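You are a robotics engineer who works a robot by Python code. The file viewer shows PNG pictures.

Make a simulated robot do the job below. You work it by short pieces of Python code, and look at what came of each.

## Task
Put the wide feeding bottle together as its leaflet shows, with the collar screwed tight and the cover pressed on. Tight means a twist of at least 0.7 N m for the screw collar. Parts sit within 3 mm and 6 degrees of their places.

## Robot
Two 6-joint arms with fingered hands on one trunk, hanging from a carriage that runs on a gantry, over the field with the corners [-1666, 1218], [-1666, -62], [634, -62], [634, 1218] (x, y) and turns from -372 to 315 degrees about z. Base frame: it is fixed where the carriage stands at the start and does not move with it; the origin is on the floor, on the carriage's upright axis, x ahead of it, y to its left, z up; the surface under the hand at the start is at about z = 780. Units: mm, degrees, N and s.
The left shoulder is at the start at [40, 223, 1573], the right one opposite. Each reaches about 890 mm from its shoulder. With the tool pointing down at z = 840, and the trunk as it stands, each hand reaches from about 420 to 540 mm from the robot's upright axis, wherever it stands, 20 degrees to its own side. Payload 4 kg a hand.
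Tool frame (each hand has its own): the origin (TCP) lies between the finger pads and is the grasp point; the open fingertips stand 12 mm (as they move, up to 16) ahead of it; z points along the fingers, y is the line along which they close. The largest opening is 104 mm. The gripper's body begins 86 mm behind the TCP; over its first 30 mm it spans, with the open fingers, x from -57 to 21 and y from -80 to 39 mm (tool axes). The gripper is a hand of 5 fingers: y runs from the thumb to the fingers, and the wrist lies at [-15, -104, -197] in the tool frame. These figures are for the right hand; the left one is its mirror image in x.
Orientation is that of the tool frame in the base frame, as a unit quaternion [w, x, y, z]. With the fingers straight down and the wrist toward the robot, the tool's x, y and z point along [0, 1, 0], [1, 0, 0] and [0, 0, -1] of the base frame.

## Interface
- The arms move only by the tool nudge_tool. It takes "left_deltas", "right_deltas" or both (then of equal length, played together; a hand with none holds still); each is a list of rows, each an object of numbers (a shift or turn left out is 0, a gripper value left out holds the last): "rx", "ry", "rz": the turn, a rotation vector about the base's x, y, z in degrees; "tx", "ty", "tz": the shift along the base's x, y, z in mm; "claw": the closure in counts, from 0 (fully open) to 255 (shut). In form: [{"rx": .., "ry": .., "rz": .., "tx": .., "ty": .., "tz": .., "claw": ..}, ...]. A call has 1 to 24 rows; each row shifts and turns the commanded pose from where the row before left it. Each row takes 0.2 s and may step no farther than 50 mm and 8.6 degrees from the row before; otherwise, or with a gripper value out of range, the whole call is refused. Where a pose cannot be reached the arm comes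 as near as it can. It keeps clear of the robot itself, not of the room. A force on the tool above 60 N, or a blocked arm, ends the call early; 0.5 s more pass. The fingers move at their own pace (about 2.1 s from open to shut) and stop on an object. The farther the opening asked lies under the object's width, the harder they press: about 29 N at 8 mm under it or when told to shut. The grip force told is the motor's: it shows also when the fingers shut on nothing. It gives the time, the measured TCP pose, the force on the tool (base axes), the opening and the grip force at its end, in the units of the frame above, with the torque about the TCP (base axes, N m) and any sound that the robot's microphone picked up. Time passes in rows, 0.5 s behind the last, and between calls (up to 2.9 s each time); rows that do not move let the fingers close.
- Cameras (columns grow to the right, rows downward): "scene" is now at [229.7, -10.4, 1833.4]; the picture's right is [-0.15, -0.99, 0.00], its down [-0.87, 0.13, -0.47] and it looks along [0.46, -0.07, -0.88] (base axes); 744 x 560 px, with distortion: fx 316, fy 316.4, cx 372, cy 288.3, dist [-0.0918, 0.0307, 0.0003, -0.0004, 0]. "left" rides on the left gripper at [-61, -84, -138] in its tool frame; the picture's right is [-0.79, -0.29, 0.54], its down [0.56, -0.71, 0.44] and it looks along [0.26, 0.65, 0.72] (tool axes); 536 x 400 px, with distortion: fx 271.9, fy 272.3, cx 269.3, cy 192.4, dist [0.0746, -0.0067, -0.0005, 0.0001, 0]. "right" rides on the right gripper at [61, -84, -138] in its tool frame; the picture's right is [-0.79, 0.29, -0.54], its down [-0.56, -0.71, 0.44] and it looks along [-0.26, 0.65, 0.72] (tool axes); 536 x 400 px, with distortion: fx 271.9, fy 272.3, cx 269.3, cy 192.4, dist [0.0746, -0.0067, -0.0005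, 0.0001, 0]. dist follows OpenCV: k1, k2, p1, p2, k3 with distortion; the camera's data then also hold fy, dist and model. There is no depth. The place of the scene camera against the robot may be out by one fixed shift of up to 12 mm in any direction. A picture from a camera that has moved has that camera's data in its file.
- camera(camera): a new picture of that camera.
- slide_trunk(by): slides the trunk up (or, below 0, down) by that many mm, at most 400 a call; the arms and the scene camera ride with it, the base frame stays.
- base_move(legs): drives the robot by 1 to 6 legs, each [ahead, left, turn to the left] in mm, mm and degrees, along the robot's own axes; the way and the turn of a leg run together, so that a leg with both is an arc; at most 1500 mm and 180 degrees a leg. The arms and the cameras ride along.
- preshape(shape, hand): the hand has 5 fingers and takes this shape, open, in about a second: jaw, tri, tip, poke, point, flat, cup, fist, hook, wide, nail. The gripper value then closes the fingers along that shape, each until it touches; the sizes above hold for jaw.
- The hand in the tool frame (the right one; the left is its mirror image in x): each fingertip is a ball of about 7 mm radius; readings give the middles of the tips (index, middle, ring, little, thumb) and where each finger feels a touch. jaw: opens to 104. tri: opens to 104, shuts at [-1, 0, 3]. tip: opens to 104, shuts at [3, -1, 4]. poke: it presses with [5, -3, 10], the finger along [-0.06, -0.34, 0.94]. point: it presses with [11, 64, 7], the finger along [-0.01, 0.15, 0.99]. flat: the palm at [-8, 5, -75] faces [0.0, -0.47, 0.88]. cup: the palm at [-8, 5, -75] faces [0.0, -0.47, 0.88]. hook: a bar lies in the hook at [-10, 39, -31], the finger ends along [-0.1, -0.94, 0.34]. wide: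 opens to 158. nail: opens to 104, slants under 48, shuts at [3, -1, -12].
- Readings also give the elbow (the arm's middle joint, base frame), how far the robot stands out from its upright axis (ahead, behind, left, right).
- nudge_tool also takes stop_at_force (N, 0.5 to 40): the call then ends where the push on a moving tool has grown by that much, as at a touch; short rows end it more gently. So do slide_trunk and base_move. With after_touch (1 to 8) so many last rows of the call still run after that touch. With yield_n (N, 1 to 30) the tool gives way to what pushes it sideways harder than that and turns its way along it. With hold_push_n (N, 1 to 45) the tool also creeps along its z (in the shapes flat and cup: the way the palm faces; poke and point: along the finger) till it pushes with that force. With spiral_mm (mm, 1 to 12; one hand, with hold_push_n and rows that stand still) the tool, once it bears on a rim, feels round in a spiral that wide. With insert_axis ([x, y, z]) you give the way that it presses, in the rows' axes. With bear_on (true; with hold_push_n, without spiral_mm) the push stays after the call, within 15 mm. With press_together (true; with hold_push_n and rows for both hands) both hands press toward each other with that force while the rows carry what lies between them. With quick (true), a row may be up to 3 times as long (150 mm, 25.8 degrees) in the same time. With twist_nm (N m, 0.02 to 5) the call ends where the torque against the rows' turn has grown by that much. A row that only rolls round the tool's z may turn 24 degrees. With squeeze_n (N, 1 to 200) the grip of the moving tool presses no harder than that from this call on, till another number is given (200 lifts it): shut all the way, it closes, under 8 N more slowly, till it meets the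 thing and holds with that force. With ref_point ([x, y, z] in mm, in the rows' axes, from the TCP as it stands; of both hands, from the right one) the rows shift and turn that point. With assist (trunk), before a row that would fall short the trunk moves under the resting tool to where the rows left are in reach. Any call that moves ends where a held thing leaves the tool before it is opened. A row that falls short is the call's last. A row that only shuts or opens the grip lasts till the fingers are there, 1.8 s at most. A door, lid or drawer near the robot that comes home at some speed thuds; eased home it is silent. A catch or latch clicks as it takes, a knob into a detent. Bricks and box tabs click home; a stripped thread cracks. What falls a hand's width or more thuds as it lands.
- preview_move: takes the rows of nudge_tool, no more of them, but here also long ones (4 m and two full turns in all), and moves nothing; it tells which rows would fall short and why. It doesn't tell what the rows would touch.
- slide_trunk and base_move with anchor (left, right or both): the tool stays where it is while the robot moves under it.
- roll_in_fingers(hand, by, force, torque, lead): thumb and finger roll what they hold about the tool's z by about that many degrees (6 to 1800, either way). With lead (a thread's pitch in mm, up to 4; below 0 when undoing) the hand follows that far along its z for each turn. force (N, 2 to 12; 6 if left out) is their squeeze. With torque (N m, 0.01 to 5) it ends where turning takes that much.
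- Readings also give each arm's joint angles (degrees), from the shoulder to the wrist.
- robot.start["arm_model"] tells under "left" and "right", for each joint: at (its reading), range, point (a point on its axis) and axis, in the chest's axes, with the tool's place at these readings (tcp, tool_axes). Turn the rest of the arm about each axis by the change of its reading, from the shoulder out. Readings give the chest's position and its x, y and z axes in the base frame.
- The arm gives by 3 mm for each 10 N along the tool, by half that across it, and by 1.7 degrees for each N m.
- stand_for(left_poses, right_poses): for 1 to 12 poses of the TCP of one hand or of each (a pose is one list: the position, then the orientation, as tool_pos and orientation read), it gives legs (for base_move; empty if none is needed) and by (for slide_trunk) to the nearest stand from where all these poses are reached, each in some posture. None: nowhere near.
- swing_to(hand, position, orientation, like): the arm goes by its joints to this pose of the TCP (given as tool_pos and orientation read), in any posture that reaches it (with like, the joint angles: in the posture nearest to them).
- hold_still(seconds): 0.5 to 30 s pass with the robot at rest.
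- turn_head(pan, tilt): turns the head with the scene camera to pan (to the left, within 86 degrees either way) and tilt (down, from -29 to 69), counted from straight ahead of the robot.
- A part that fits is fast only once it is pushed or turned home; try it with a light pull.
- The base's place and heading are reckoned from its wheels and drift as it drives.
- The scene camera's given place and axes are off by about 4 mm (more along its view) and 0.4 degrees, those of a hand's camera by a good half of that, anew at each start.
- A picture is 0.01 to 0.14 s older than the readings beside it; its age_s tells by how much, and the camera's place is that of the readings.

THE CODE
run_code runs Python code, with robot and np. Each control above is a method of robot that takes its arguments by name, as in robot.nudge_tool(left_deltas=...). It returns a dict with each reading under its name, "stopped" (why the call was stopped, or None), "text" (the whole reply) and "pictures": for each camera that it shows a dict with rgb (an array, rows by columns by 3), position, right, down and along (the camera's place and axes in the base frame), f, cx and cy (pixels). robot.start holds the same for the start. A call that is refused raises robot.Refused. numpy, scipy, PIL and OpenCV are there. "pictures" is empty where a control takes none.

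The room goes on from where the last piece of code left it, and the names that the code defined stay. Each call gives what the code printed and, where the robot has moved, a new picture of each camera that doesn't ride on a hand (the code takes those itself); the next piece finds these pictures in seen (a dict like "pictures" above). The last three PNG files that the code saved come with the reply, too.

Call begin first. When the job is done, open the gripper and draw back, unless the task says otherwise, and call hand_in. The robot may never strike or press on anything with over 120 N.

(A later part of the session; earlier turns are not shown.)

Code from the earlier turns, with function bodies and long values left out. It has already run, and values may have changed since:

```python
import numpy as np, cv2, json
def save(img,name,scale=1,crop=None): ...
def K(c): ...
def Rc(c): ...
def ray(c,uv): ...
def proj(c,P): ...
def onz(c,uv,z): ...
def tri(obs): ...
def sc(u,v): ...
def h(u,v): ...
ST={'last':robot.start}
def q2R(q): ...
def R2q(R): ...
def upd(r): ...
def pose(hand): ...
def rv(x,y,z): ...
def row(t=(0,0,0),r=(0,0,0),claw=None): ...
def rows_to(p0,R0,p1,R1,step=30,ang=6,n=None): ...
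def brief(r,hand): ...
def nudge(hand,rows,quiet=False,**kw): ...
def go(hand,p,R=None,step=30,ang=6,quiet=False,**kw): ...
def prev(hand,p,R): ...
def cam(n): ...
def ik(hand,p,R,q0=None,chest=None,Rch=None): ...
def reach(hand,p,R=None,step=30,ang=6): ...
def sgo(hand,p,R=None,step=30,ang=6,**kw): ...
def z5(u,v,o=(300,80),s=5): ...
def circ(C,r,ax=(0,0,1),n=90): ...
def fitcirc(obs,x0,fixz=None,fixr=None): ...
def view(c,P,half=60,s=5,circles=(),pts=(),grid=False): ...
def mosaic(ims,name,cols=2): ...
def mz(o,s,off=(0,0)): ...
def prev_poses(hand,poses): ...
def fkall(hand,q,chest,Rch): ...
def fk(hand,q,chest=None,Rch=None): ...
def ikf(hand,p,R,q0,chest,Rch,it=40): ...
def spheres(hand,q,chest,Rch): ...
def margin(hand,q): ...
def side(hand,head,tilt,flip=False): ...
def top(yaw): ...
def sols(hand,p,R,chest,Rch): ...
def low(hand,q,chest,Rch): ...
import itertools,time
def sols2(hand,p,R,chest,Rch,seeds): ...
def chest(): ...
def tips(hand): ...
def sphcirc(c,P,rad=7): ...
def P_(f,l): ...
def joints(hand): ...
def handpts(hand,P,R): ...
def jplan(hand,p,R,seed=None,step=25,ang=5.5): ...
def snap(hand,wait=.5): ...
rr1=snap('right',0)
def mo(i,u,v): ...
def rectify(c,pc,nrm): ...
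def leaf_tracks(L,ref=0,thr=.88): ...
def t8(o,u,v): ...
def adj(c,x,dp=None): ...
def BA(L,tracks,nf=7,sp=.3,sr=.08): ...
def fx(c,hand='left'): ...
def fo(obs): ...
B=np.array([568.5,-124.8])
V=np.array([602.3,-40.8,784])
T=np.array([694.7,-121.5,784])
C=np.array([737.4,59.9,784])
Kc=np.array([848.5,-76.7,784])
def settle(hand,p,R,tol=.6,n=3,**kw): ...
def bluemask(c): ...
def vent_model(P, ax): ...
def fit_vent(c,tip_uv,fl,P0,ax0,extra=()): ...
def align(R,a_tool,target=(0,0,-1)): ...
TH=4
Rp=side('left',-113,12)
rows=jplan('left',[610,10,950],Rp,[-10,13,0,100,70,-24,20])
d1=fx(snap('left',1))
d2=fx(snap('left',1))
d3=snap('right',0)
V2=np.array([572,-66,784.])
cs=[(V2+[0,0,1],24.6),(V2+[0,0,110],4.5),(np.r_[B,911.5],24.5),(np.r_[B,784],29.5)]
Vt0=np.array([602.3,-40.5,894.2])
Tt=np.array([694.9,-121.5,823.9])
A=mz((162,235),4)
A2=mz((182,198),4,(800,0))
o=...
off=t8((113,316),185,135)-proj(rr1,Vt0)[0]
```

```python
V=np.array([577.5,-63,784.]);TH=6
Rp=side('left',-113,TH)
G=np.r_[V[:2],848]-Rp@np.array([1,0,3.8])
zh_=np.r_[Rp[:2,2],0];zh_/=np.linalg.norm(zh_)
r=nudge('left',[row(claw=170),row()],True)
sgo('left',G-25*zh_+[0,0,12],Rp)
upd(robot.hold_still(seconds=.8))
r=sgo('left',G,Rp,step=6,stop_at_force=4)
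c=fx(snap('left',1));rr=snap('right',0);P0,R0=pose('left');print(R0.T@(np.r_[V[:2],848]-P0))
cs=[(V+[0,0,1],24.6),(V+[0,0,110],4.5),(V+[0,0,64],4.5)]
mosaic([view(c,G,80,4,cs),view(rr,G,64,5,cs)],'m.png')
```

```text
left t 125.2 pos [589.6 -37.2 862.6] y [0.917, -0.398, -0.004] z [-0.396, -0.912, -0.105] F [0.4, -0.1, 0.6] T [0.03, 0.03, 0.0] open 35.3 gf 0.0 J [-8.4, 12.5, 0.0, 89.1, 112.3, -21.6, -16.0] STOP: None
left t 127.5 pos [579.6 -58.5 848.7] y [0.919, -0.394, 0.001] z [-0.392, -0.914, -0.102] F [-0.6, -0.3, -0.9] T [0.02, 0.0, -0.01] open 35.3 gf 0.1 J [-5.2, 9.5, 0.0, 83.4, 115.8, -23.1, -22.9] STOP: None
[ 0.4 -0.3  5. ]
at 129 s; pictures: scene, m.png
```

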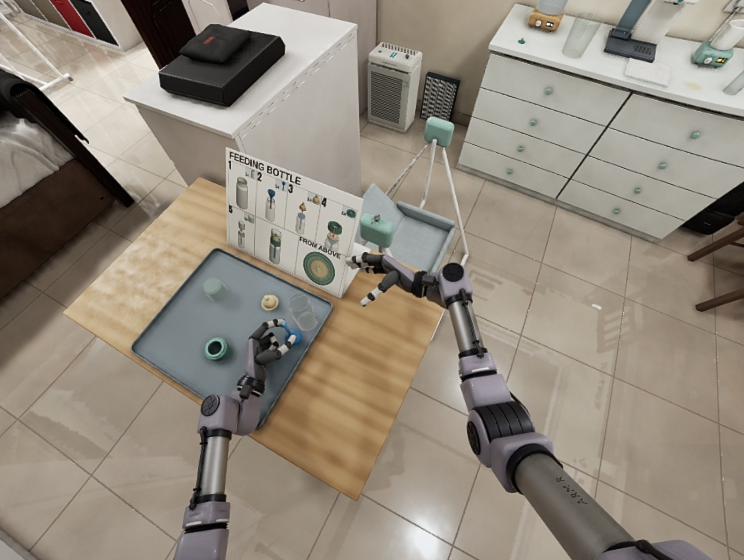

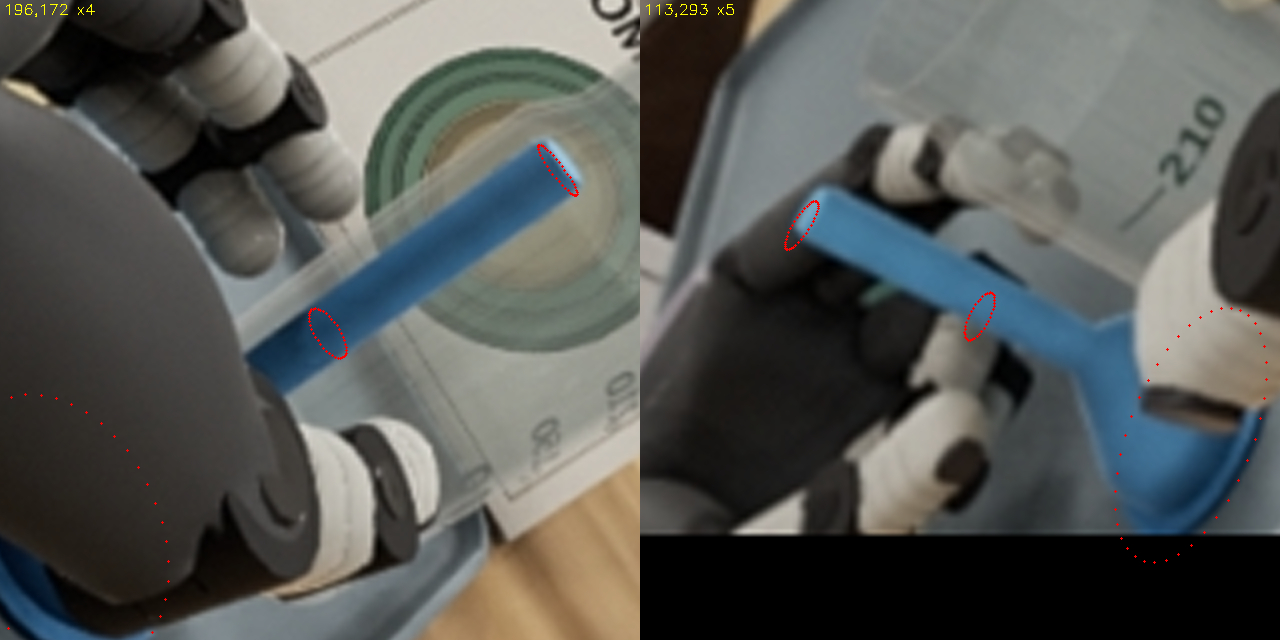

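```python
def grip(hand):
    r=ST['last'];print('  open',r[hand+'_opening'],'gf',r[hand+'_finger_force'],'touch',r.get(hand+'_touch'),'tips',r[hand+'_fingertips'])
r=nudge('left',[row(claw=205),row()],True)
r=nudge('left',[row(claw=255),row(),row(),row()],True,squeeze_n=5);grip('left')
upd(robot.hold_still(seconds=1));grip('left')
c=fx(snap('left',0));rr=snap('right',0)
mosaic([view(c,G,80,4,cs),view(rr,G,64,5,cs)],'m.png')
```

```text
open 5.5 gf 4.7 touch [[-5.0, 3.7, 5.2], [10.0, 2.9, 6.4], None, None, [-0.7, -6.7, 4.6]] tips [[-5.6, 7.7, 3.8], [10.1, 8.1, 4.3], [26.3, -6.7, -63.0], [42.3, -8.8, -67.5], [-0.6, -12.1, 2.7]]
  open 5.1 gf 4.4 touch [[-6.4, 2.8, 4.8], [10.0, 1.8, 6.3], None, None, [-0.5, -6.9, 5.1]] tips [[-5.6, 7.7, 3.8], [9.6, 6.9, 4.4], [27.3, -4.8, -64.0], [43.4, -8.0, -69.2], [-0.6, -12.1, 2.7]]
at 133 s; pictures: scene, m.png
```

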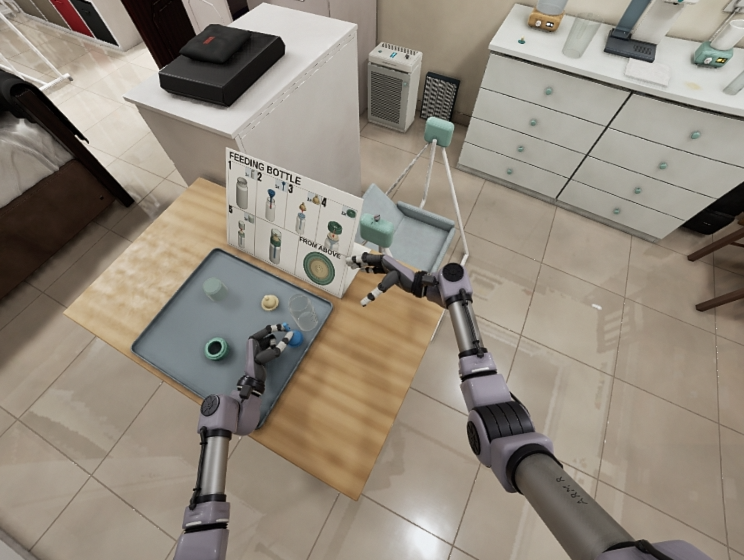

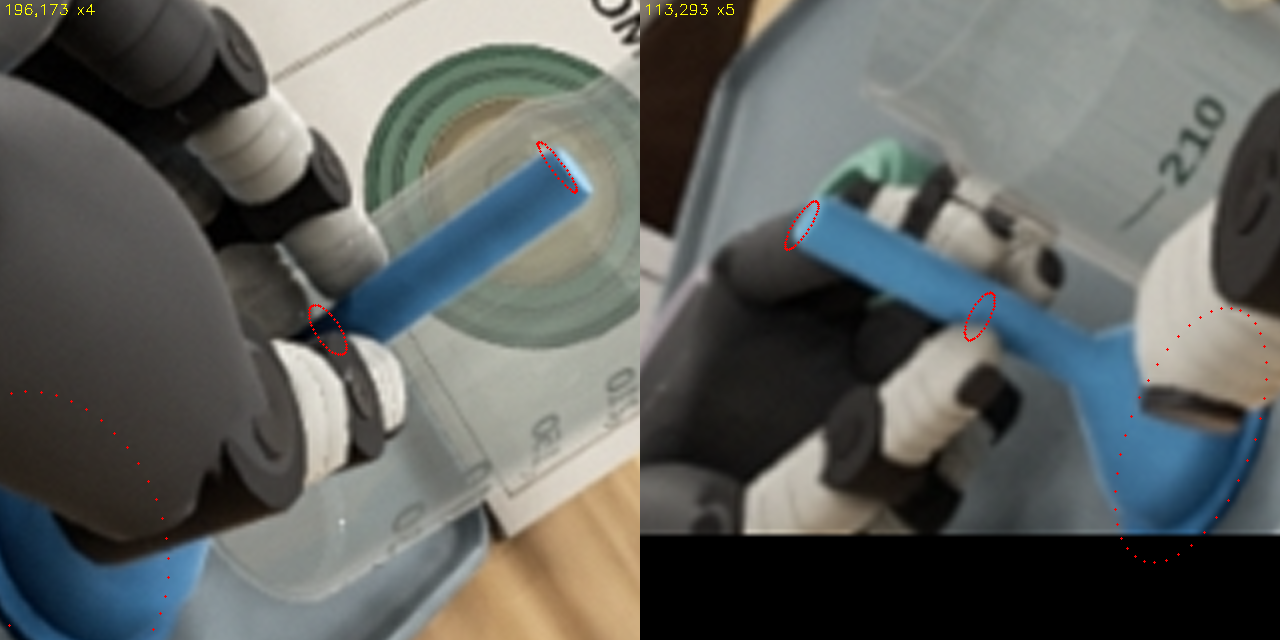

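```python
r=nudge('left',[row(claw=200),row(),row()],True)
P0,R0=pose('left')
r=nudge('left',[row(zh_*1.5),row(zh_*1.4),row(),row()])
r=nudge('left',[row(claw=255),row(),row(),row()],True,squeeze_n=5);grip('left')
upd(robot.hold_still(seconds=1));grip('left')
c=fx(snap('left',0));rr=snap('right',0)
mosaic([view(c,G,80,4,cs),view(rr,G,64,5,cs)],'m.png')
```

```text
left t 135.4 pos [577.6 -60.6 847.5] y [0.919, -0.395, 0.002] z [-0.393, -0.914, -0.103] F [1.0, 1.1, 0.6] T [0.0, 0.0, 0.01] open 22.7 gf 0.0 J [-5.1, 9.1, 0.0, 83.4, 115.1, -23.0, -22.6] STOP: None
  open 1.3 gf 5.3 touch [[-6.1, 1.7, 4.7], [9.6, 3.6, 4.5], None, None, [0.0, -7.9, 4.2]] tips [[-5.4, 6.5, 5.1], [9.4, 7.7, 4.1], [25.7, -7.3, -62.1], [42.7, -8.9, -67.4], [0.7, -11.9, 3.1]]
  open 1.3 gf 4.4 touch [[-6.3, 2.6, 5.5], [9.9, 3.3, 5.2], None, None, [-0.6, -7.6, 3.4]] tips [[-5.4, 6.5, 5.1], [9.4, 7.7, 4.1], [27.0, -6.4, -63.9], [42.2, -7.9, -70.3], [0.7, -11.9, 3.1]]
at 138 s; pictures: scene, m.png
```

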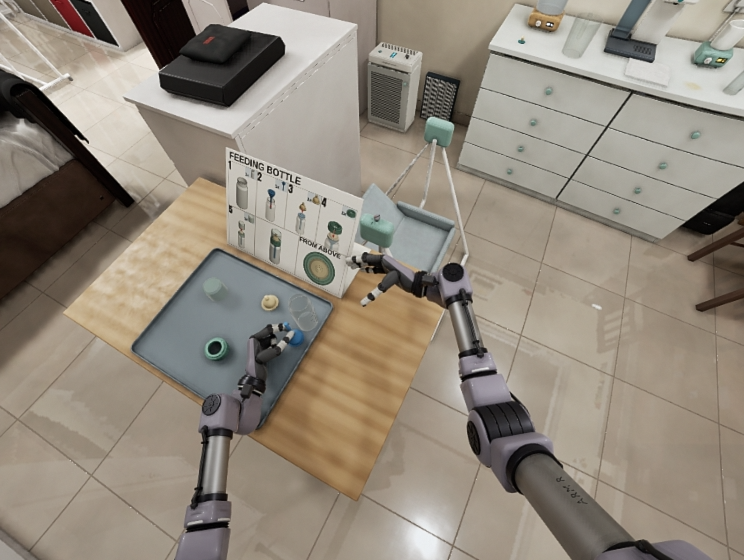

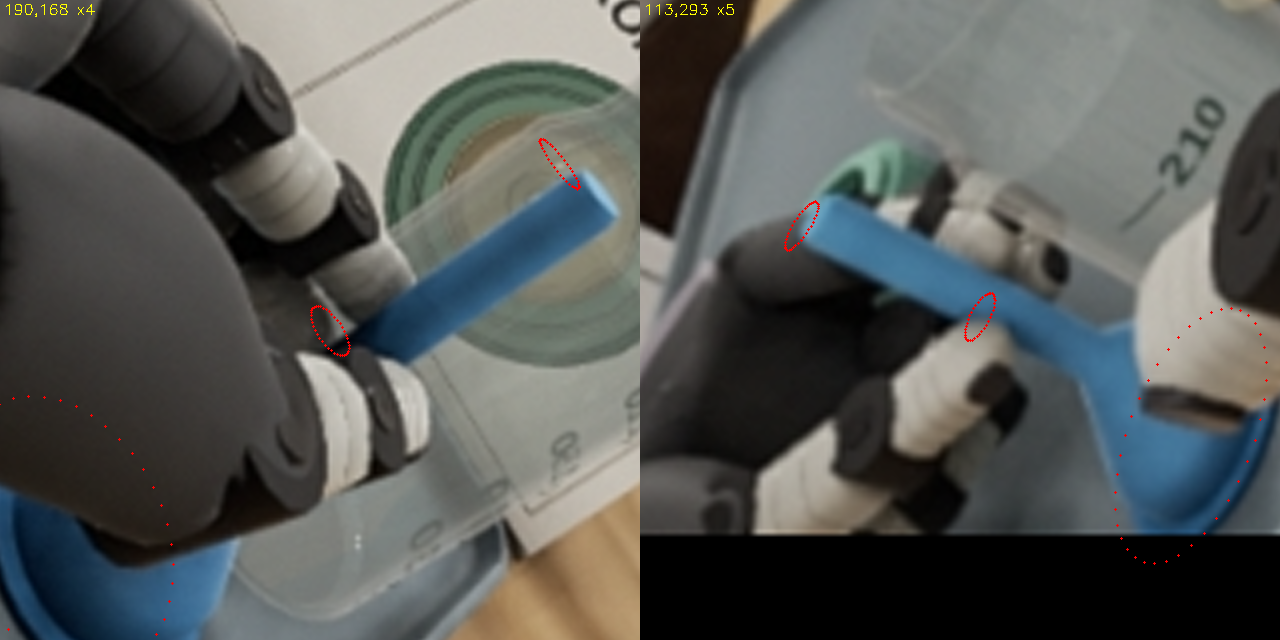

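```python
r=nudge('left',[row(claw=200),row(),row()],True)
r=nudge('left',[row(zh_*1.6+R0[:,1]*(-0.5)),row(),row()])
r=nudge('left',[row(claw=255),row(),row(),row()],True,squeeze_n=5);grip('left')
def avg_touch(hand,n=4):
    T_=[];F_=[]
    for k in range(n):
        r=upd(robot.hold_still(seconds=.5));t=r.get(hand+'_touch')
        if t is None: print('no touch');return None
        T_.append([x if x is not None else [np.nan]*3 for x in t]);F_.append(r[hand+'_fingertips'])
    T_=np.array(T_,float).mean(0);F_=np.array(F_).mean(0)
    print(' gf',r[hand+'_finger_force'],'open',r[hand+'_opening'],'touch',np.round(T_,1).tolist(),'tips',np.round(F_[[0,1,4]],1).tolist());return T_
avg_touch('left',2);e0=fx(snap('left',0))
r=nudge('left',[row(claw=255),row(),row()],True,squeeze_n=10);avg_touch('left',2);e1=fx(snap('left',0))
r=nudge('left',[row(claw=255),row(),row()],True,squeeze_n=15);avg_touch('left',2);e2=fx(snap('left',0));rr=snap('right',0)
P0,R0=pose('left')
mosaic([view(e,P0,80,4,cs) for e in (e0,e1,e2)]+[view(rr,G,64,5,cs)],'m.png')
```

```text
left t 140.8 pos [576.8 -62.3 847.5] y [0.919, -0.395, 0.002] z [-0.393, -0.914, -0.103] F [0.2, 0.1, -0.3] T [-0.03, -0.01, 0.01] open 21.9 gf 0.0 J [-5.0, 8.8, 0.0, 83.4, 114.6, -23.0, -22.5] STOP: None
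  open 4.4 gf 5.0 touch [[-5.3, 1.5, 3.0], [10.3, 2.1, 3.8], None, None, [-0.3, -7.6, 2.8]] tips [[-6.1, 8.4, 4.3], [11.0, 7.6, 4.1], [26.3, -5.9, -62.3], [41.5, -8.7, -67.6], [0.3, -13.4, 3.2]]
 gf 5.0 open 4.5 touch [[-6.3, 1.6, 4.1], [9.3, 1.8, 4.2], [nan, nan, nan], [nan, nan, nan], [-0.2, -6.4, 3.1]] tips [[-6.1, 8.4, 4.3], [11.0, 7.6, 4.1], [0.3, -13.4, 3.2]]
 gf 10.2 open 5.2 touch [[-6.4, 2.6, 3.9], [10.0, 1.8, 4.2], [nan, nan, nan], [nan, nan, nan], [-0.4, -6.8, 3.1]] tips [[-6.3, 6.9, 3.6], [9.7, 7.0, 4.4], [-0.2, -12.3, 3.4]]
 gf 14.8 open 3.4 touch [[-6.8, 2.8, 4.4], [9.8, 2.2, 4.1], [nan, nan, nan], [nan, nan, nan], [0.0, -6.9, 3.0]] tips [[-6.3, 6.9, 3.6], [9.7, 7.0, 4.4], [-0.2, -12.3, 3.4]]
at 147 s; pictures: scene, m.png
```

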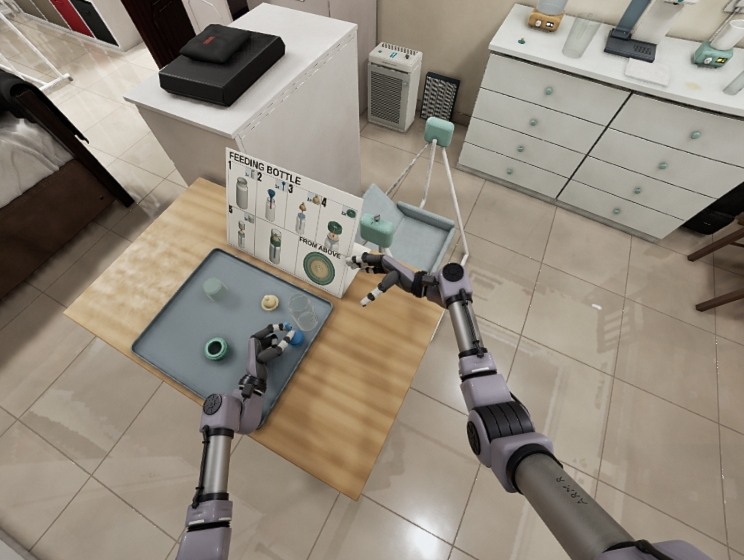

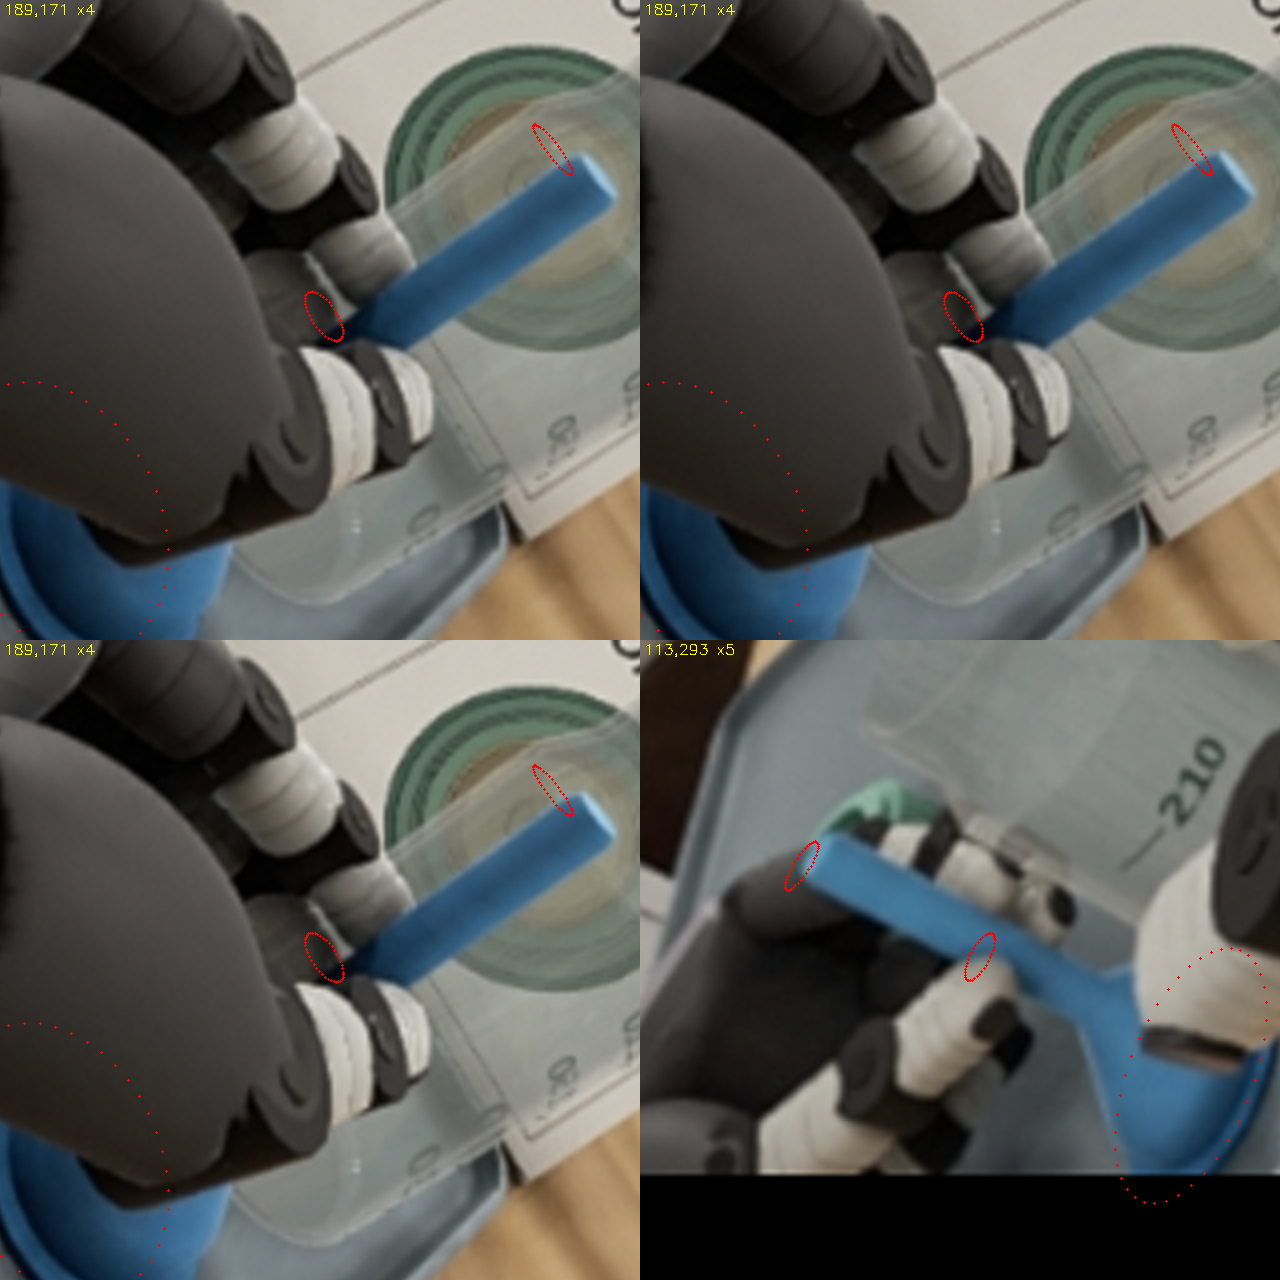

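```python
def tube_mon(c):
    m=bluemask(c).astype(np.uint8);w=np.zeros_like(m);w[170:262,275:375]=1
    n,lab,st,ce=cv2.connectedComponentsWithStats(m*w)
    if n<2: return None
    k=1+st[1:,4].argmax();v,u=np.nonzero(lab==k);s_=u*.82-v*.57
    sel=s_>s_.max()-12
    return np.array([u[sel].mean(),v[sel].mean(),st[k,4]])
print(tube_mon(e2))
r=nudge('left',[row((0,0,4))]*2,True)
for k in range(3):
    c=snap('left',1);print(tube_mon(c));grip('left')
P0,R0=pose('left')
sgo('left',P0+[22,35,4],step=10)
c=snap('left',1);print(tube_mon(c));grip('left')
mosaic([view(fx(c),pose('left')[0],100,4)],'m.png',1)
```

```text
[333.8 217.4 991. ]
[332.8 216.3 994. ]
  open 3.1 gf 15.0 touch [[-5.9, 3.0, 4.3], [10.6, 2.4, 3.3], None, None, [-0.1, -6.9, 3.0]] tips [[-6.3, 6.9, 3.6], [9.7, 7.0, 4.4], [26.8, -4.0, -65.6], [43.2, -7.2, -70.2], [-0.2, -12.3, 3.4]]
[332.7 216.2 995. ]
  open 3.1 gf 14.8 touch [[-4.8, 3.0, 3.2], [9.5, 1.6, 4.4], None, None, [0.2, -6.5, 2.5]] tips [[-6.3, 6.9, 3.6], [9.7, 7.0, 4.4], [26.8, -4.0, -65.6], [43.2, -7.2, -70.2], [-0.2, -12.3, 3.4]]
[332.8 216.4 987. ]
  open 3.1 gf 15.5 touch [[-5.9, 3.4, 3.5], [9.6, 1.8, 3.9], None, None, [0.1, -6.8, 3.1]] tips [[-6.3, 6.9, 3.6], [9.7, 7.0, 4.4], [26.8, -4.0, -65.6], [43.2, -7.2, -70.2], [-0.2, -12.3, 3.4]]
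left t 152.4 pos [598.5 -28.2 860.2] y [0.918, -0.395, 0.0] z [-0.393, -0.914, -0.103] F [-0.7, 0.3, -0.1] T [-0.02, -0.02, -0.03] open 3.1 gf 14.9 J [-8.1, 14.7, 0.0, 87.2, 119.1, -22.5, -20.9] STOP: None
[323. 222. 740.]
  open 3.1 gf 14.9 touch [[-5.7, 2.9, 3.6], [10.1, 2.2, 4.6], None, None, [0.9, -6.6, 2.9]] tips [[-6.3, 6.9, 3.6], [9.7, 7.0, 4.4], [26.8, -4.0, -65.6], [43.2, -7.2, -70.2], [-0.2, -12.3, 3.4]]
at 153 s; pictures: scene, m.png
```

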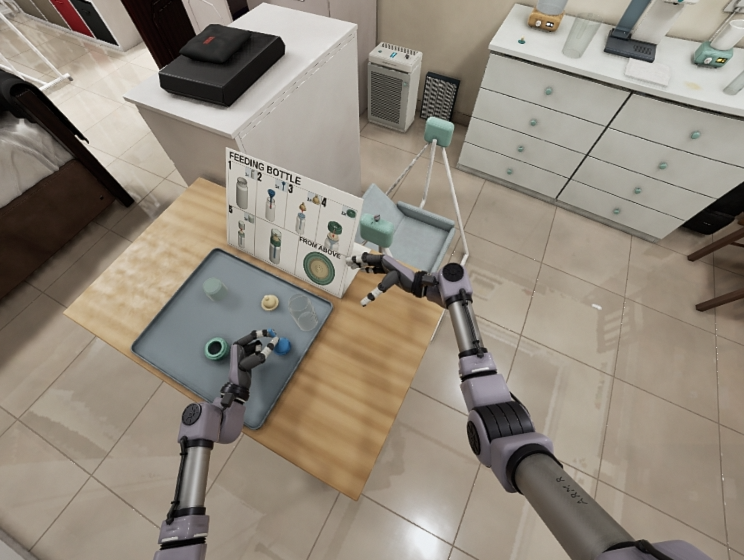

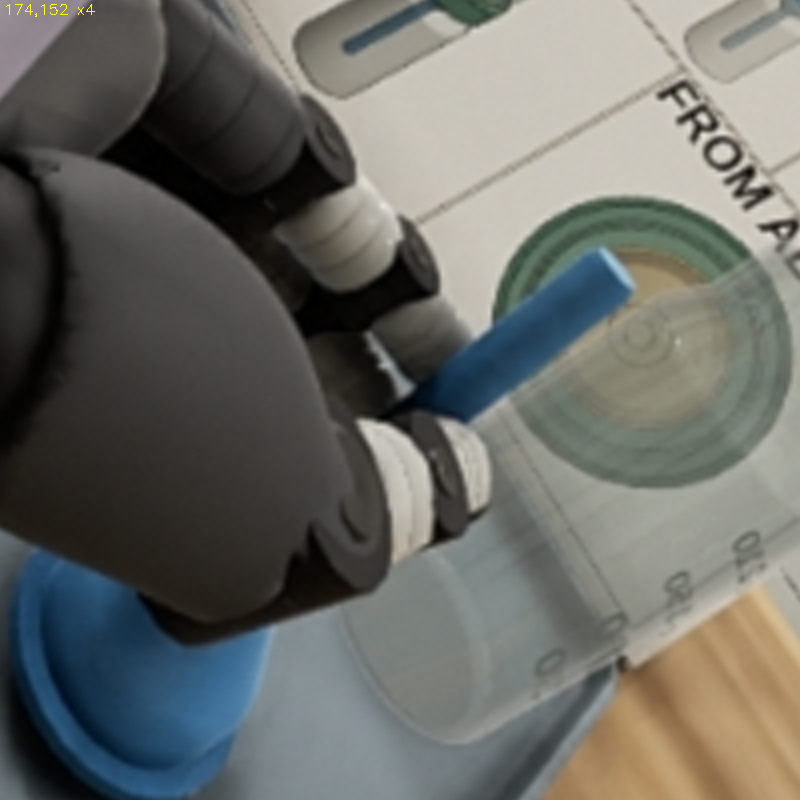

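```python
for k in range(2):
    c=snap('left',1);print('rest',tube_mon(c))
rr=snap('right',0);im=[view(rr,pose('left')[0]-[0,0,20],80,4)]
r=nudge('left',[row((0,0,3))]*2,True);c=snap('left',.5);print('up',tube_mon(c));print(r['left_force'])
r=nudge('left',[row((2,3,0))]*4,True);c=snap('left',.5);print('side slow',tube_mon(c))
r=nudge('left',[row((-4,-6,0))]*2,True);c=snap('left',.5);print('side back',tube_mon(c));grip('left')
rr=snap('right',0);im+=[view(rr,pose('left')[0]-[0,0,20],80,4)]
r=upd(robot.hold_still(seconds=4));print(r['left_mean force'],r['left_ft_torque'])
mosaic(im,'m.png')
```

```text
rest [322.9 222.1 722. ]
rest [323.1 222.  734. ]
up [323.2 222.7 727. ]
[-0.4, 0.8, -1.1]
side slow [323.6 222.4 733. ]
side back [323.3 222.7 741. ]
  open 3.6 gf 14.9 touch [[-5.3, 3.4, 3.9], [10.4, 1.8, 3.2], None, None, [0.6, -7.2, 3.0]] tips [[-6.3, 6.9, 3.6], [9.7, 7.0, 4.4], [26.8, -4.0, -65.6], [43.1, -7.2, -70.2], [0.3, -12.2, 2.6]]
[0.0, -0.05, -0.05] [-0.03, -0.02, 0.03]
at 163 s; pictures: scene, m.png
```

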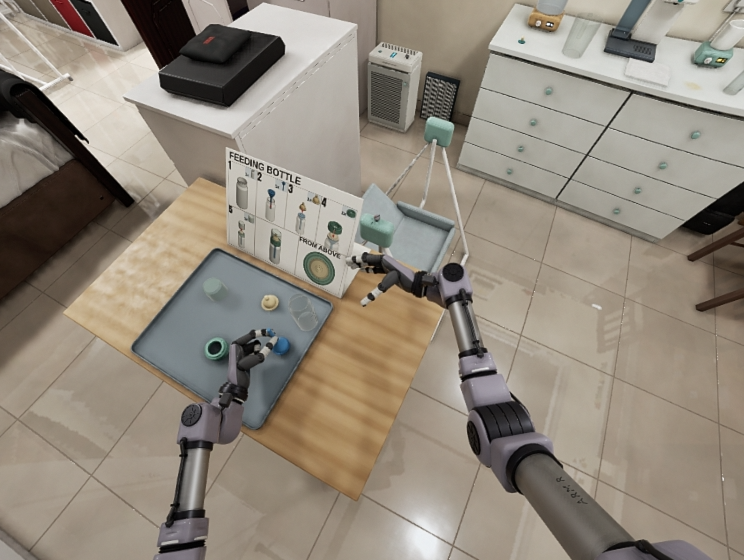

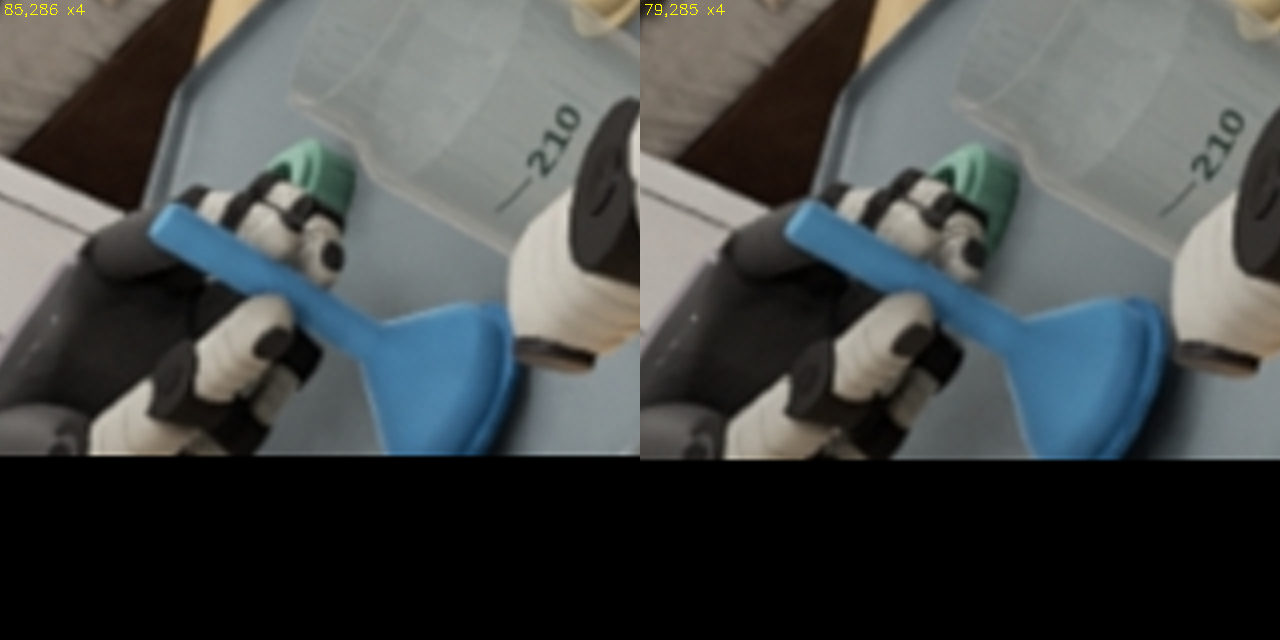

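```python
print(pose('left')[0])
r=nudge('left',[row((0,0,-2))]*4,True)
for k in range(8):
    r=nudge('left',[row((0,0,-1.5)),row(),row(),row()],True)
    c=snap('left',0);print(r['left_tool_pos'],r.get('left_mean force'),tube_mon(c),r['left_finger_force'])
    if r['left_mean force'][2]>4 or r['left_tool_pos'][2]<846.5: break
grip('left')
```

```text
[599.1 -26.8 866.5]
[598.3, -27.4, 857.3] [-0.26, 0.03, -0.16] [323.6 222.7 765. ] 14.9
[599.1, -27.7, 855.9] [0.14, 0.41, 0.41] [323.7 222.3 759. ] 15.0
[599.1, -28.0, 855.4] [-0.88, 0.86, 4.58] [324.7 222.2 767. ] 15.3
  open 4.3 gf 15.3 touch [[-5.5, 2.5, 2.9], [10.6, 2.0, 3.8], None, None, [-0.5, -8.1, 2.5]] tips [[-6.3, 6.9, 3.6], [9.7, 7.0, 4.4], [26.8, -4.0, -65.6], [43.1, -7.2, -70.2], [-0.5, -12.5, 2.4]]
at 167 s; pictures: scene
```

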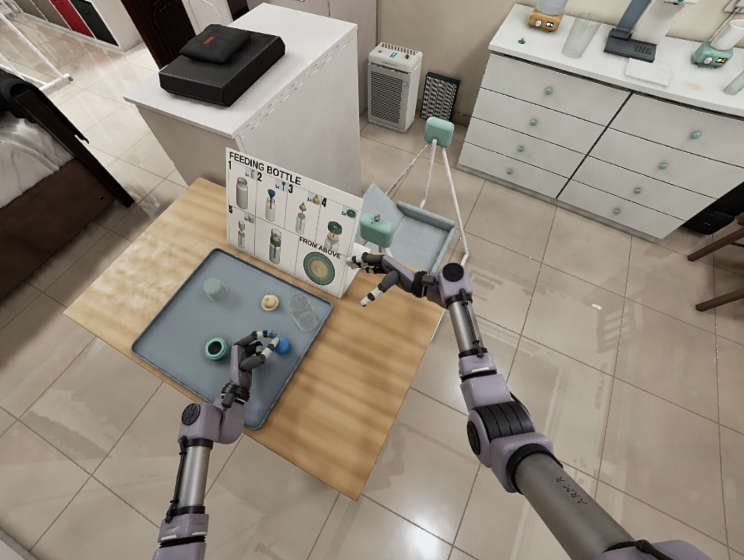

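```python
r=nudge('left',[row((0,0,2.5))]*2+[row()],True)
def chk(n):
    c=snap('left',.5);print(n,tube_mon(c),ST['last']['left_tool_pos'],ST['last']['left_finger_force']);return c
chk('lifted')
robot.preview_move(left_deltas=[row((4,7,0))]*5);chk('preview only')
robot.preview_move(left_deltas=[row((1,1,0))]*2);nudge('left',[row((1,1,0))]*2,True);chk('preview+slow')
nudge('left',[row((-4.4,-7,0))]*4,True);chk('fast back')
nudge('left',[row((4.4,7,0))]*4,True);chk('fast forth')
robot.preview_move(left_deltas=[row((-4.4,-7,0))]*4);nudge('left',[row((-4.4,-7,0))]*4,True);chk('preview fast back')
robot.preview_move(left_deltas=[row((4.4,7,0))]*4);nudge('left',[row((4.4,7,0))]*4,True);chk('preview fast forth')
grip('left')
```

```text
lifted [323.5 222.4 756. ] [600.4, -27.1, 858.8] 14.6
preview only [323.5 222.3 769. ] [600.4, -27.2, 858.8] 14.8
preview+slow [323.5 222.3 748. ] [601.5, -25.5, 858.9] 15.3
fast back [324.  223.8 775. ] [584.1, -52.6, 860.1] 15.6
fast forth [323.7 223.4 751. ] [600.6, -25.1, 859.0] 15.2
preview fast back [324.  223.3 785. ] [583.8, -53.8, 858.7] 15.4
preview fast forth [323.5 222.4 769. ] [601.4, -24.5, 859.6] 14.7
  open 3.7 gf 14.7 touch [[-6.2, 2.9, 3.6], [9.9, 2.7, 4.2], None, None, [-0.1, -7.2, 3.8]] tips [[-6.3, 6.9, 3.6], [9.7, 7.0, 4.4], [26.8, -4.0, -65.6], [43.1, -7.2, -70.2], [-0.2, -12.7, 3.0]]
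at 177 s; pictures: scene
```

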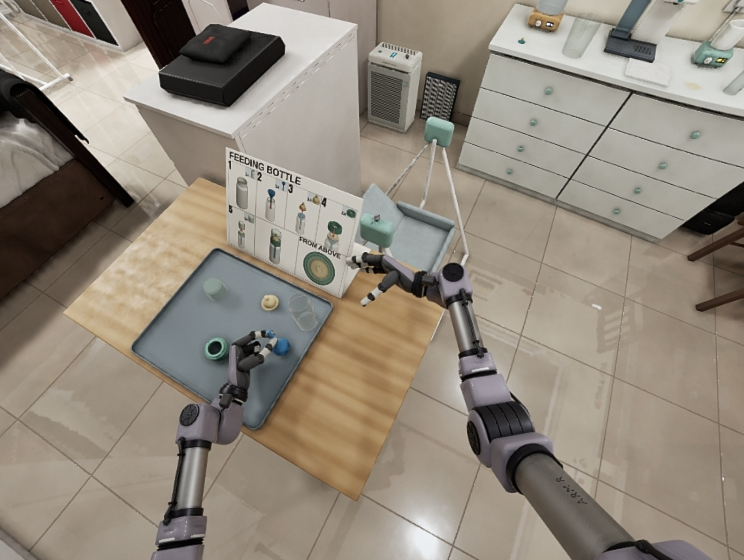

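```python
r=nudge('left',[row((0,0,-1.5))]*2+[row(),row(),row()],True);print(r['left_mean force'],r['left_tool_pos'])
r=nudge('left',[row(claw=200),row(),row()],True)
r=nudge('left',[row((0,0,-3))]*3+[row(),row(),row()],stop_at_force=4)
r=nudge('left',[row(claw=255),row(),row(),row()],True,squeeze_n=5);avg_touch('left',3);c=chk('regrip')
P0,R0=pose('left');rr=snap('right',0)
mosaic([view(fx(c),P0,80,4),view(rr,P0,64,5)],'m.png')
```

```text
[0.02, -0.37, -0.16] [600.8, -25.8, 858.1]
left t 181.4 pos [601.1 -25.8 849.1] y [0.917, -0.398, 0.001] z [-0.396, -0.913, -0.102] F [-0.3, -1.1, -0.1] T [0.04, -0.02, 0.01] open 23.9 gf 0.1 J [-6.9, 15.2, 0.0, 82.9, 125.5, -24.5, -27.3] STOP: None
 gf 4.3 open 2.8 touch [[-5.9, 1.8, 4.1], [10.1, 1.9, 5.9], [nan, nan, nan], [nan, nan, nan], [-0.2, -7.2, 3.7]] tips [[-6.3, 8.6, 3.5], [9.5, 6.6, 4.1], [0.7, -12.3, 2.2]]
regrip [336.7 218.3 898. ] [601.1, -25.7, 849.2] 4.8
at 185 s; pictures: scene, m.png
```

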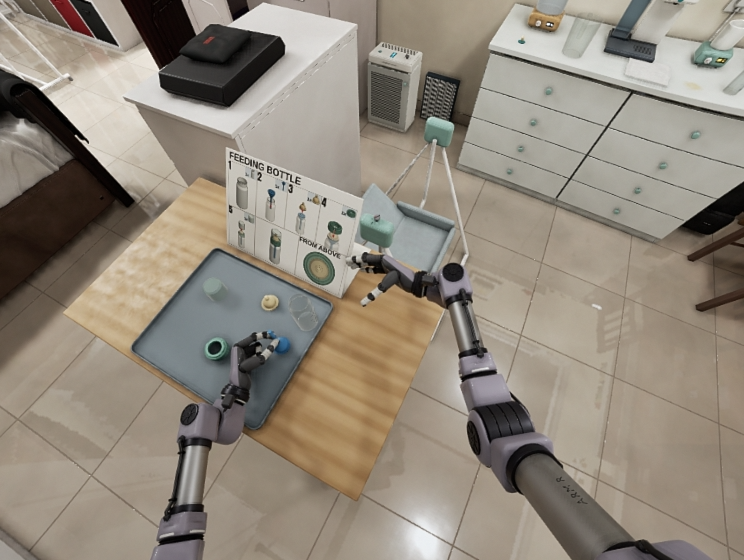

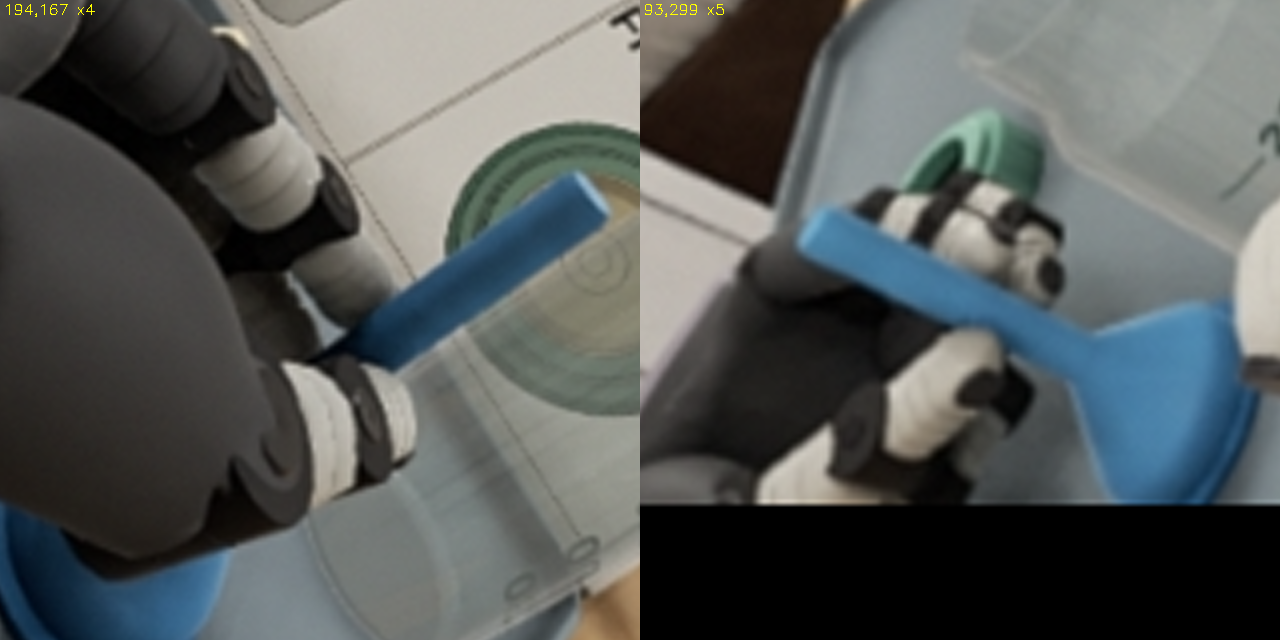

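```python
r=nudge('left',[row(claw=200),row(),row()],True)
r=nudge('left',[row(zh_*1.5+R0[:,1]*(-0.5)+[0,0,-1]),row(),row()],True)
r=nudge('left',[row(claw=255),row(),row(),row()],True,squeeze_n=5);avg_touch('left',2)
r=nudge('left',[row(claw=255),row(),row()],True,squeeze_n=10)
r=nudge('left',[row(claw=255),row(),row()],True,squeeze_n=15);avg_touch('left',3);c=chk('regrip')
def box(x,y,z,n=4): return np.array(list(itertools.product(np.linspace(*x,n),np.linspace(*y,n),np.linspace(*z,n))))
HP=np.vstack([box((-24,58),(-45,40),(-129,-50)),box((-20,20),(0,50),(-60,0)),box((20,58),(-15,45),(-70,-20)),box((-15,15),(-60,0),(-110,0))])
def cyl_clear(P,c,r,zt,rad=0):
    d=np.linalg.norm(P[:,:2]-c[:2],axis=1)-r;dz=P[:,2]-zt
    return (np.where((d>0)&(dz>0),np.hypot(d,dz),np.maximum(d,dz))-rad).min()
def clear(q,P,R,extra=None):
    c_,Rc0=chest();pts=HP@R.T+P
    if extra is not None: pts=np.vstack([pts,extra@R.T+P])
    S=spheres('left',q,c_,Rc0);SP=np.array([s[0] for s in S]);SR=np.array([s[1] for s in S])-5
    o={'floor':min(pts[:,2].min()-784,(SP[:,2]-SR).min()-793)}
    for n,c,r_,zt in (('bottle',B,30,912),('collar',C,30,817),('teat',T,25,824)):
        o[n]=min(cyl_clear(pts,c,r_,zt),cyl_clear(SP,c,r_,zt,SR))
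    return {k:round(v) for k,v in o.items()}
P0,R0=pose('left')
a_t=R0.T@np.array([0,0,1.]);f_t=np.array([1,-2.3,3.6])-a_t*64
VP=np.vstack([circ(f_t,25,a_t,12),[f_t+110*a_t]])
Rf=align(side('left',-60,-6,True),a_t)
c_,Rc0=chest();q0=joints('left')
q1,e=ikf('left',np.array([610,-35,900.]),Rf,[1,4,0,80,124,-45,141],c_,Rc0);print(q0,q1,e)
path=[];q=q0
for k in range(0,13):
    f=k/12;_,R,_,_=fkall('left',q0+(q1-q0)*f,c_,Rc0)
    for z in range(856,960,3):
        P=np.array([603+7*f,-27-8*f,z]);qq,e=ikf('left',P,R,q,c_,Rc0);cl=clear(qq,P,R,VP)
        if min(cl.values())>=8: break
    q=qq;path.append((P,R));print(k,P,q.round(),round(margin('left',q)),cl,'axis',np.round(R@a_t,2).tolist())
```

```text
gf 5.0 open 3.1 touch [[-5.8, 3.0, 3.8], [9.9, 3.4, 5.0], [nan, nan, nan], [nan, nan, nan], [0.3, -5.9, 4.2]] tips [[-5.6, 7.9, 4.2], [10.1, 8.4, 3.1], [0.3, -12.2, 2.9]]
 gf 15.3 open 2.8 touch [[-5.9, 2.7, 3.8], [10.2, 3.1, 5.0], [nan, nan, nan], [nan, nan, nan], [0.1, -5.8, 2.8]] tips [[-5.6, 7.9, 4.2], [10.1, 8.4, 3.1], [-0.6, -11.7, 3.3]]
regrip [336.8 213.7 939. ] [601.3, -27.8, 847.0] 15.3
[ -6.7  15.    0.   82.4 125.7 -24.7 -27.8] [ -7.2  17.5   0.   91.3 120.9 -43.  162.5] 0.014646759685416014
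0 [603. -27. 859.] [ -8.  15.   0.  86. 121. -23. -23.] 13 {'floor': 10, 'bottle': 46, 'collar': 19, 'teat': 66} axis [-0.0, 0.0, 1.0]
1 [603.6 -27.7 868. ] [ -7.  16.   0.  84. 124. -26. -10.] 16 {'floor': 10, 'bottle': 38, 'collar': 24, 'teat': 66} axis [0.25, 0.08, 0.97]
2 [604.2 -28.3 889. ] [ -8.  16.   0.  87. 121. -26.   8.] 16 {'floor': 8, 'bottle': 31, 'collar': 34, 'teat': 72} axis [0.49, 0.13, 0.86]
3 [604.8 -29.  907. ] [ -8.  16.   0.  90. 119. -27.  26.] 17 {'floor': 9, 'bottle': 29, 'collar': 40, 'teat': 82} axis [0.69, 0.17, 0.7]
4 [605.3 -29.7 916. ] [ -8.  15.   0.  90. 118. -29.  42.] 19 {'floor': 10, 'bottle': 30, 'collar': 39, 'teat': 88} axis [0.85, 0.18, 0.49]
5 [605.9 -30.3 916. ] [ -8.  15.   0.  90. 120. -31.  55.] 21 {'floor': 10, 'bottle': 31, 'collar': 53, 'teat': 85} axis [0.95, 0.17, 0.25]
6 [606.5 -31.  907. ] [ -7.  14.   0.  87. 122. -34.  66.] 24 {'floor': 9, 'bottle': 33, 'collar': 77, 'teat': 78} axis [0.99, 0.14, -0.01]
7 [607.1 -31.7 907. ] [ -8.  14.   0.  87. 122. -36.  82.] 26 {'floor': 9, 'bottle': 32, 'collar': 75, 'teat': 81} axis [0.96, 0.1, -0.27]
8 [607.7 -32.3 904. ] [ -8.  14.   0.  88. 122. -37.  97.] 27 {'floor': 8, 'bottle': 31, 'collar': 66, 'teat': 87} axis [0.86, 0.06, -0.51]
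9 [608.2 -33.  895. ] [ -7.  14.   0.  87. 122. -40. 111.] 30 {'floor': 9, 'bottle': 32, 'collar': 62, 'teat': 88} axis [0.7, 0.02, -0.71]
10 [608.8 -33.7 892. ] [ -7.  15.   0.  87. 122. -41. 127.] 31 {'floor': 9, 'bottle': 32, 'collar': 67, 'teat': 86} axis [0.5, -0.0, -0.87]
11 [609.4 -34.3 895. ] [ -7.  16.   0.  89. 121. -42. 145.] 27 {'floor': 8, 'bottle': 32, 'collar': 75, 'teat': 90} axis [0.26, -0.01, -0.97]
12 [610. -35. 898.] [ -7.  17.   0.  91. 121. -43. 162.] 10 {'floor': 10, 'bottle': 33, 'collar': 85, 'teat': 97} axis [0.0, 0.0, -1.0]
at 194 s; pictures: scene
```

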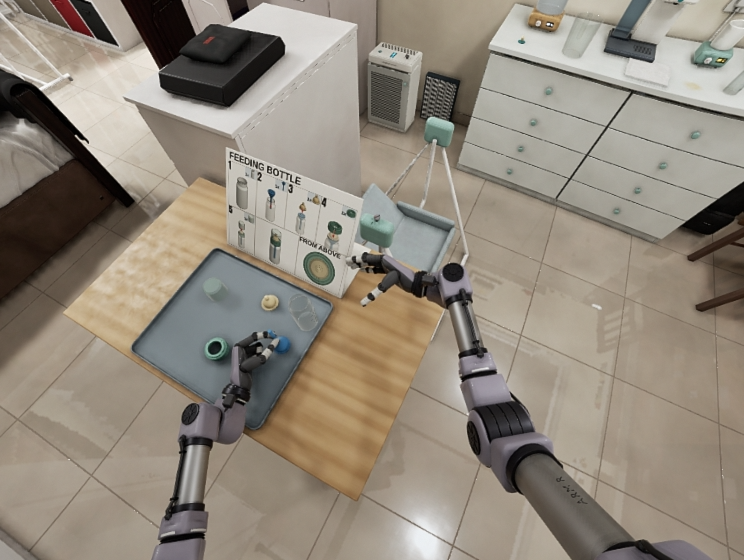

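```python
ref=tube_mon(c);print(ref)
def stage(P,R,step=6,ang=3):
    r=go('left',P,R,step=step,ang=ang,quiet=True)
    c=snap('left',.5);m=tube_mon(c)
    print(ST['last']['left_tool_pos'],m,ST['last']['left_finger_force'],ST['last'].get('left_touch'))
    return r,c,m
for k,(P,R) in enumerate(path[:7]):
    P=P+[min(k,3)*4,0,0]
    r,c,m=stage(P,R)
    if r['stopped'] or m is None or np.linalg.norm(m[:2]-ref[:2])>5: print('halt at',k);break
rr=snap('right',0);P0,R0=pose('left')
mosaic([view(fx(c),P0,100,4),view(rr,P0,80,5)],'m.png')
```

```text
[336.8 213.7 939. ]
[603.2, -25.6, 858.0] [335.4 211.2 987. ] 14.7 [[-5.9, 4.2, 3.7], [9.7, 3.0, 5.7], None, None, [0.4, -6.6, 3.7]]
[606.9, -27.3, 868.8] [335.5 212.5 937. ] 14.9 [[-6.7, 2.9, 3.1], [9.4, 3.0, 5.1], None, None, [-0.1, -6.0, 2.2]]
[611.3, -29.0, 888.3] [335.9 212.5 669. ] 15.1 [[-5.6, 2.9, 2.2], [10.1, 3.1, 6.2], None, None, [0.1, -6.1, 3.5]]
[617.1, -28.7, 907.1] [335.6 212.5 785. ] 15.3 [[-6.3, 2.7, 2.3], [10.8, 2.5, 5.8], None, None, [-0.7, -5.8, 2.8]]
[617.1, -30.4, 915.8] [335.8 213.7 590. ] 14.9 [[-5.4, 2.7, 2.6], [9.5, 3.2, 6.5], None, None, [1.9, -6.2, 3.1]]
[617.4, -30.0, 916.8] [335.8 214.1 561. ] 14.9 [[-6.3, 3.4, 3.2], [9.8, 2.8, 5.4], None, None, [1.1, -6.1, 3.0]]
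[619.7, -30.5, 906.2] [335.3 212.7 604. ] 15.0 [[-6.5, 2.9, 3.0], [10.0, 2.8, 6.7], None, None, [-0.4, -5.8, 3.2]]
at 208 s; pictures: scene, m.png
```

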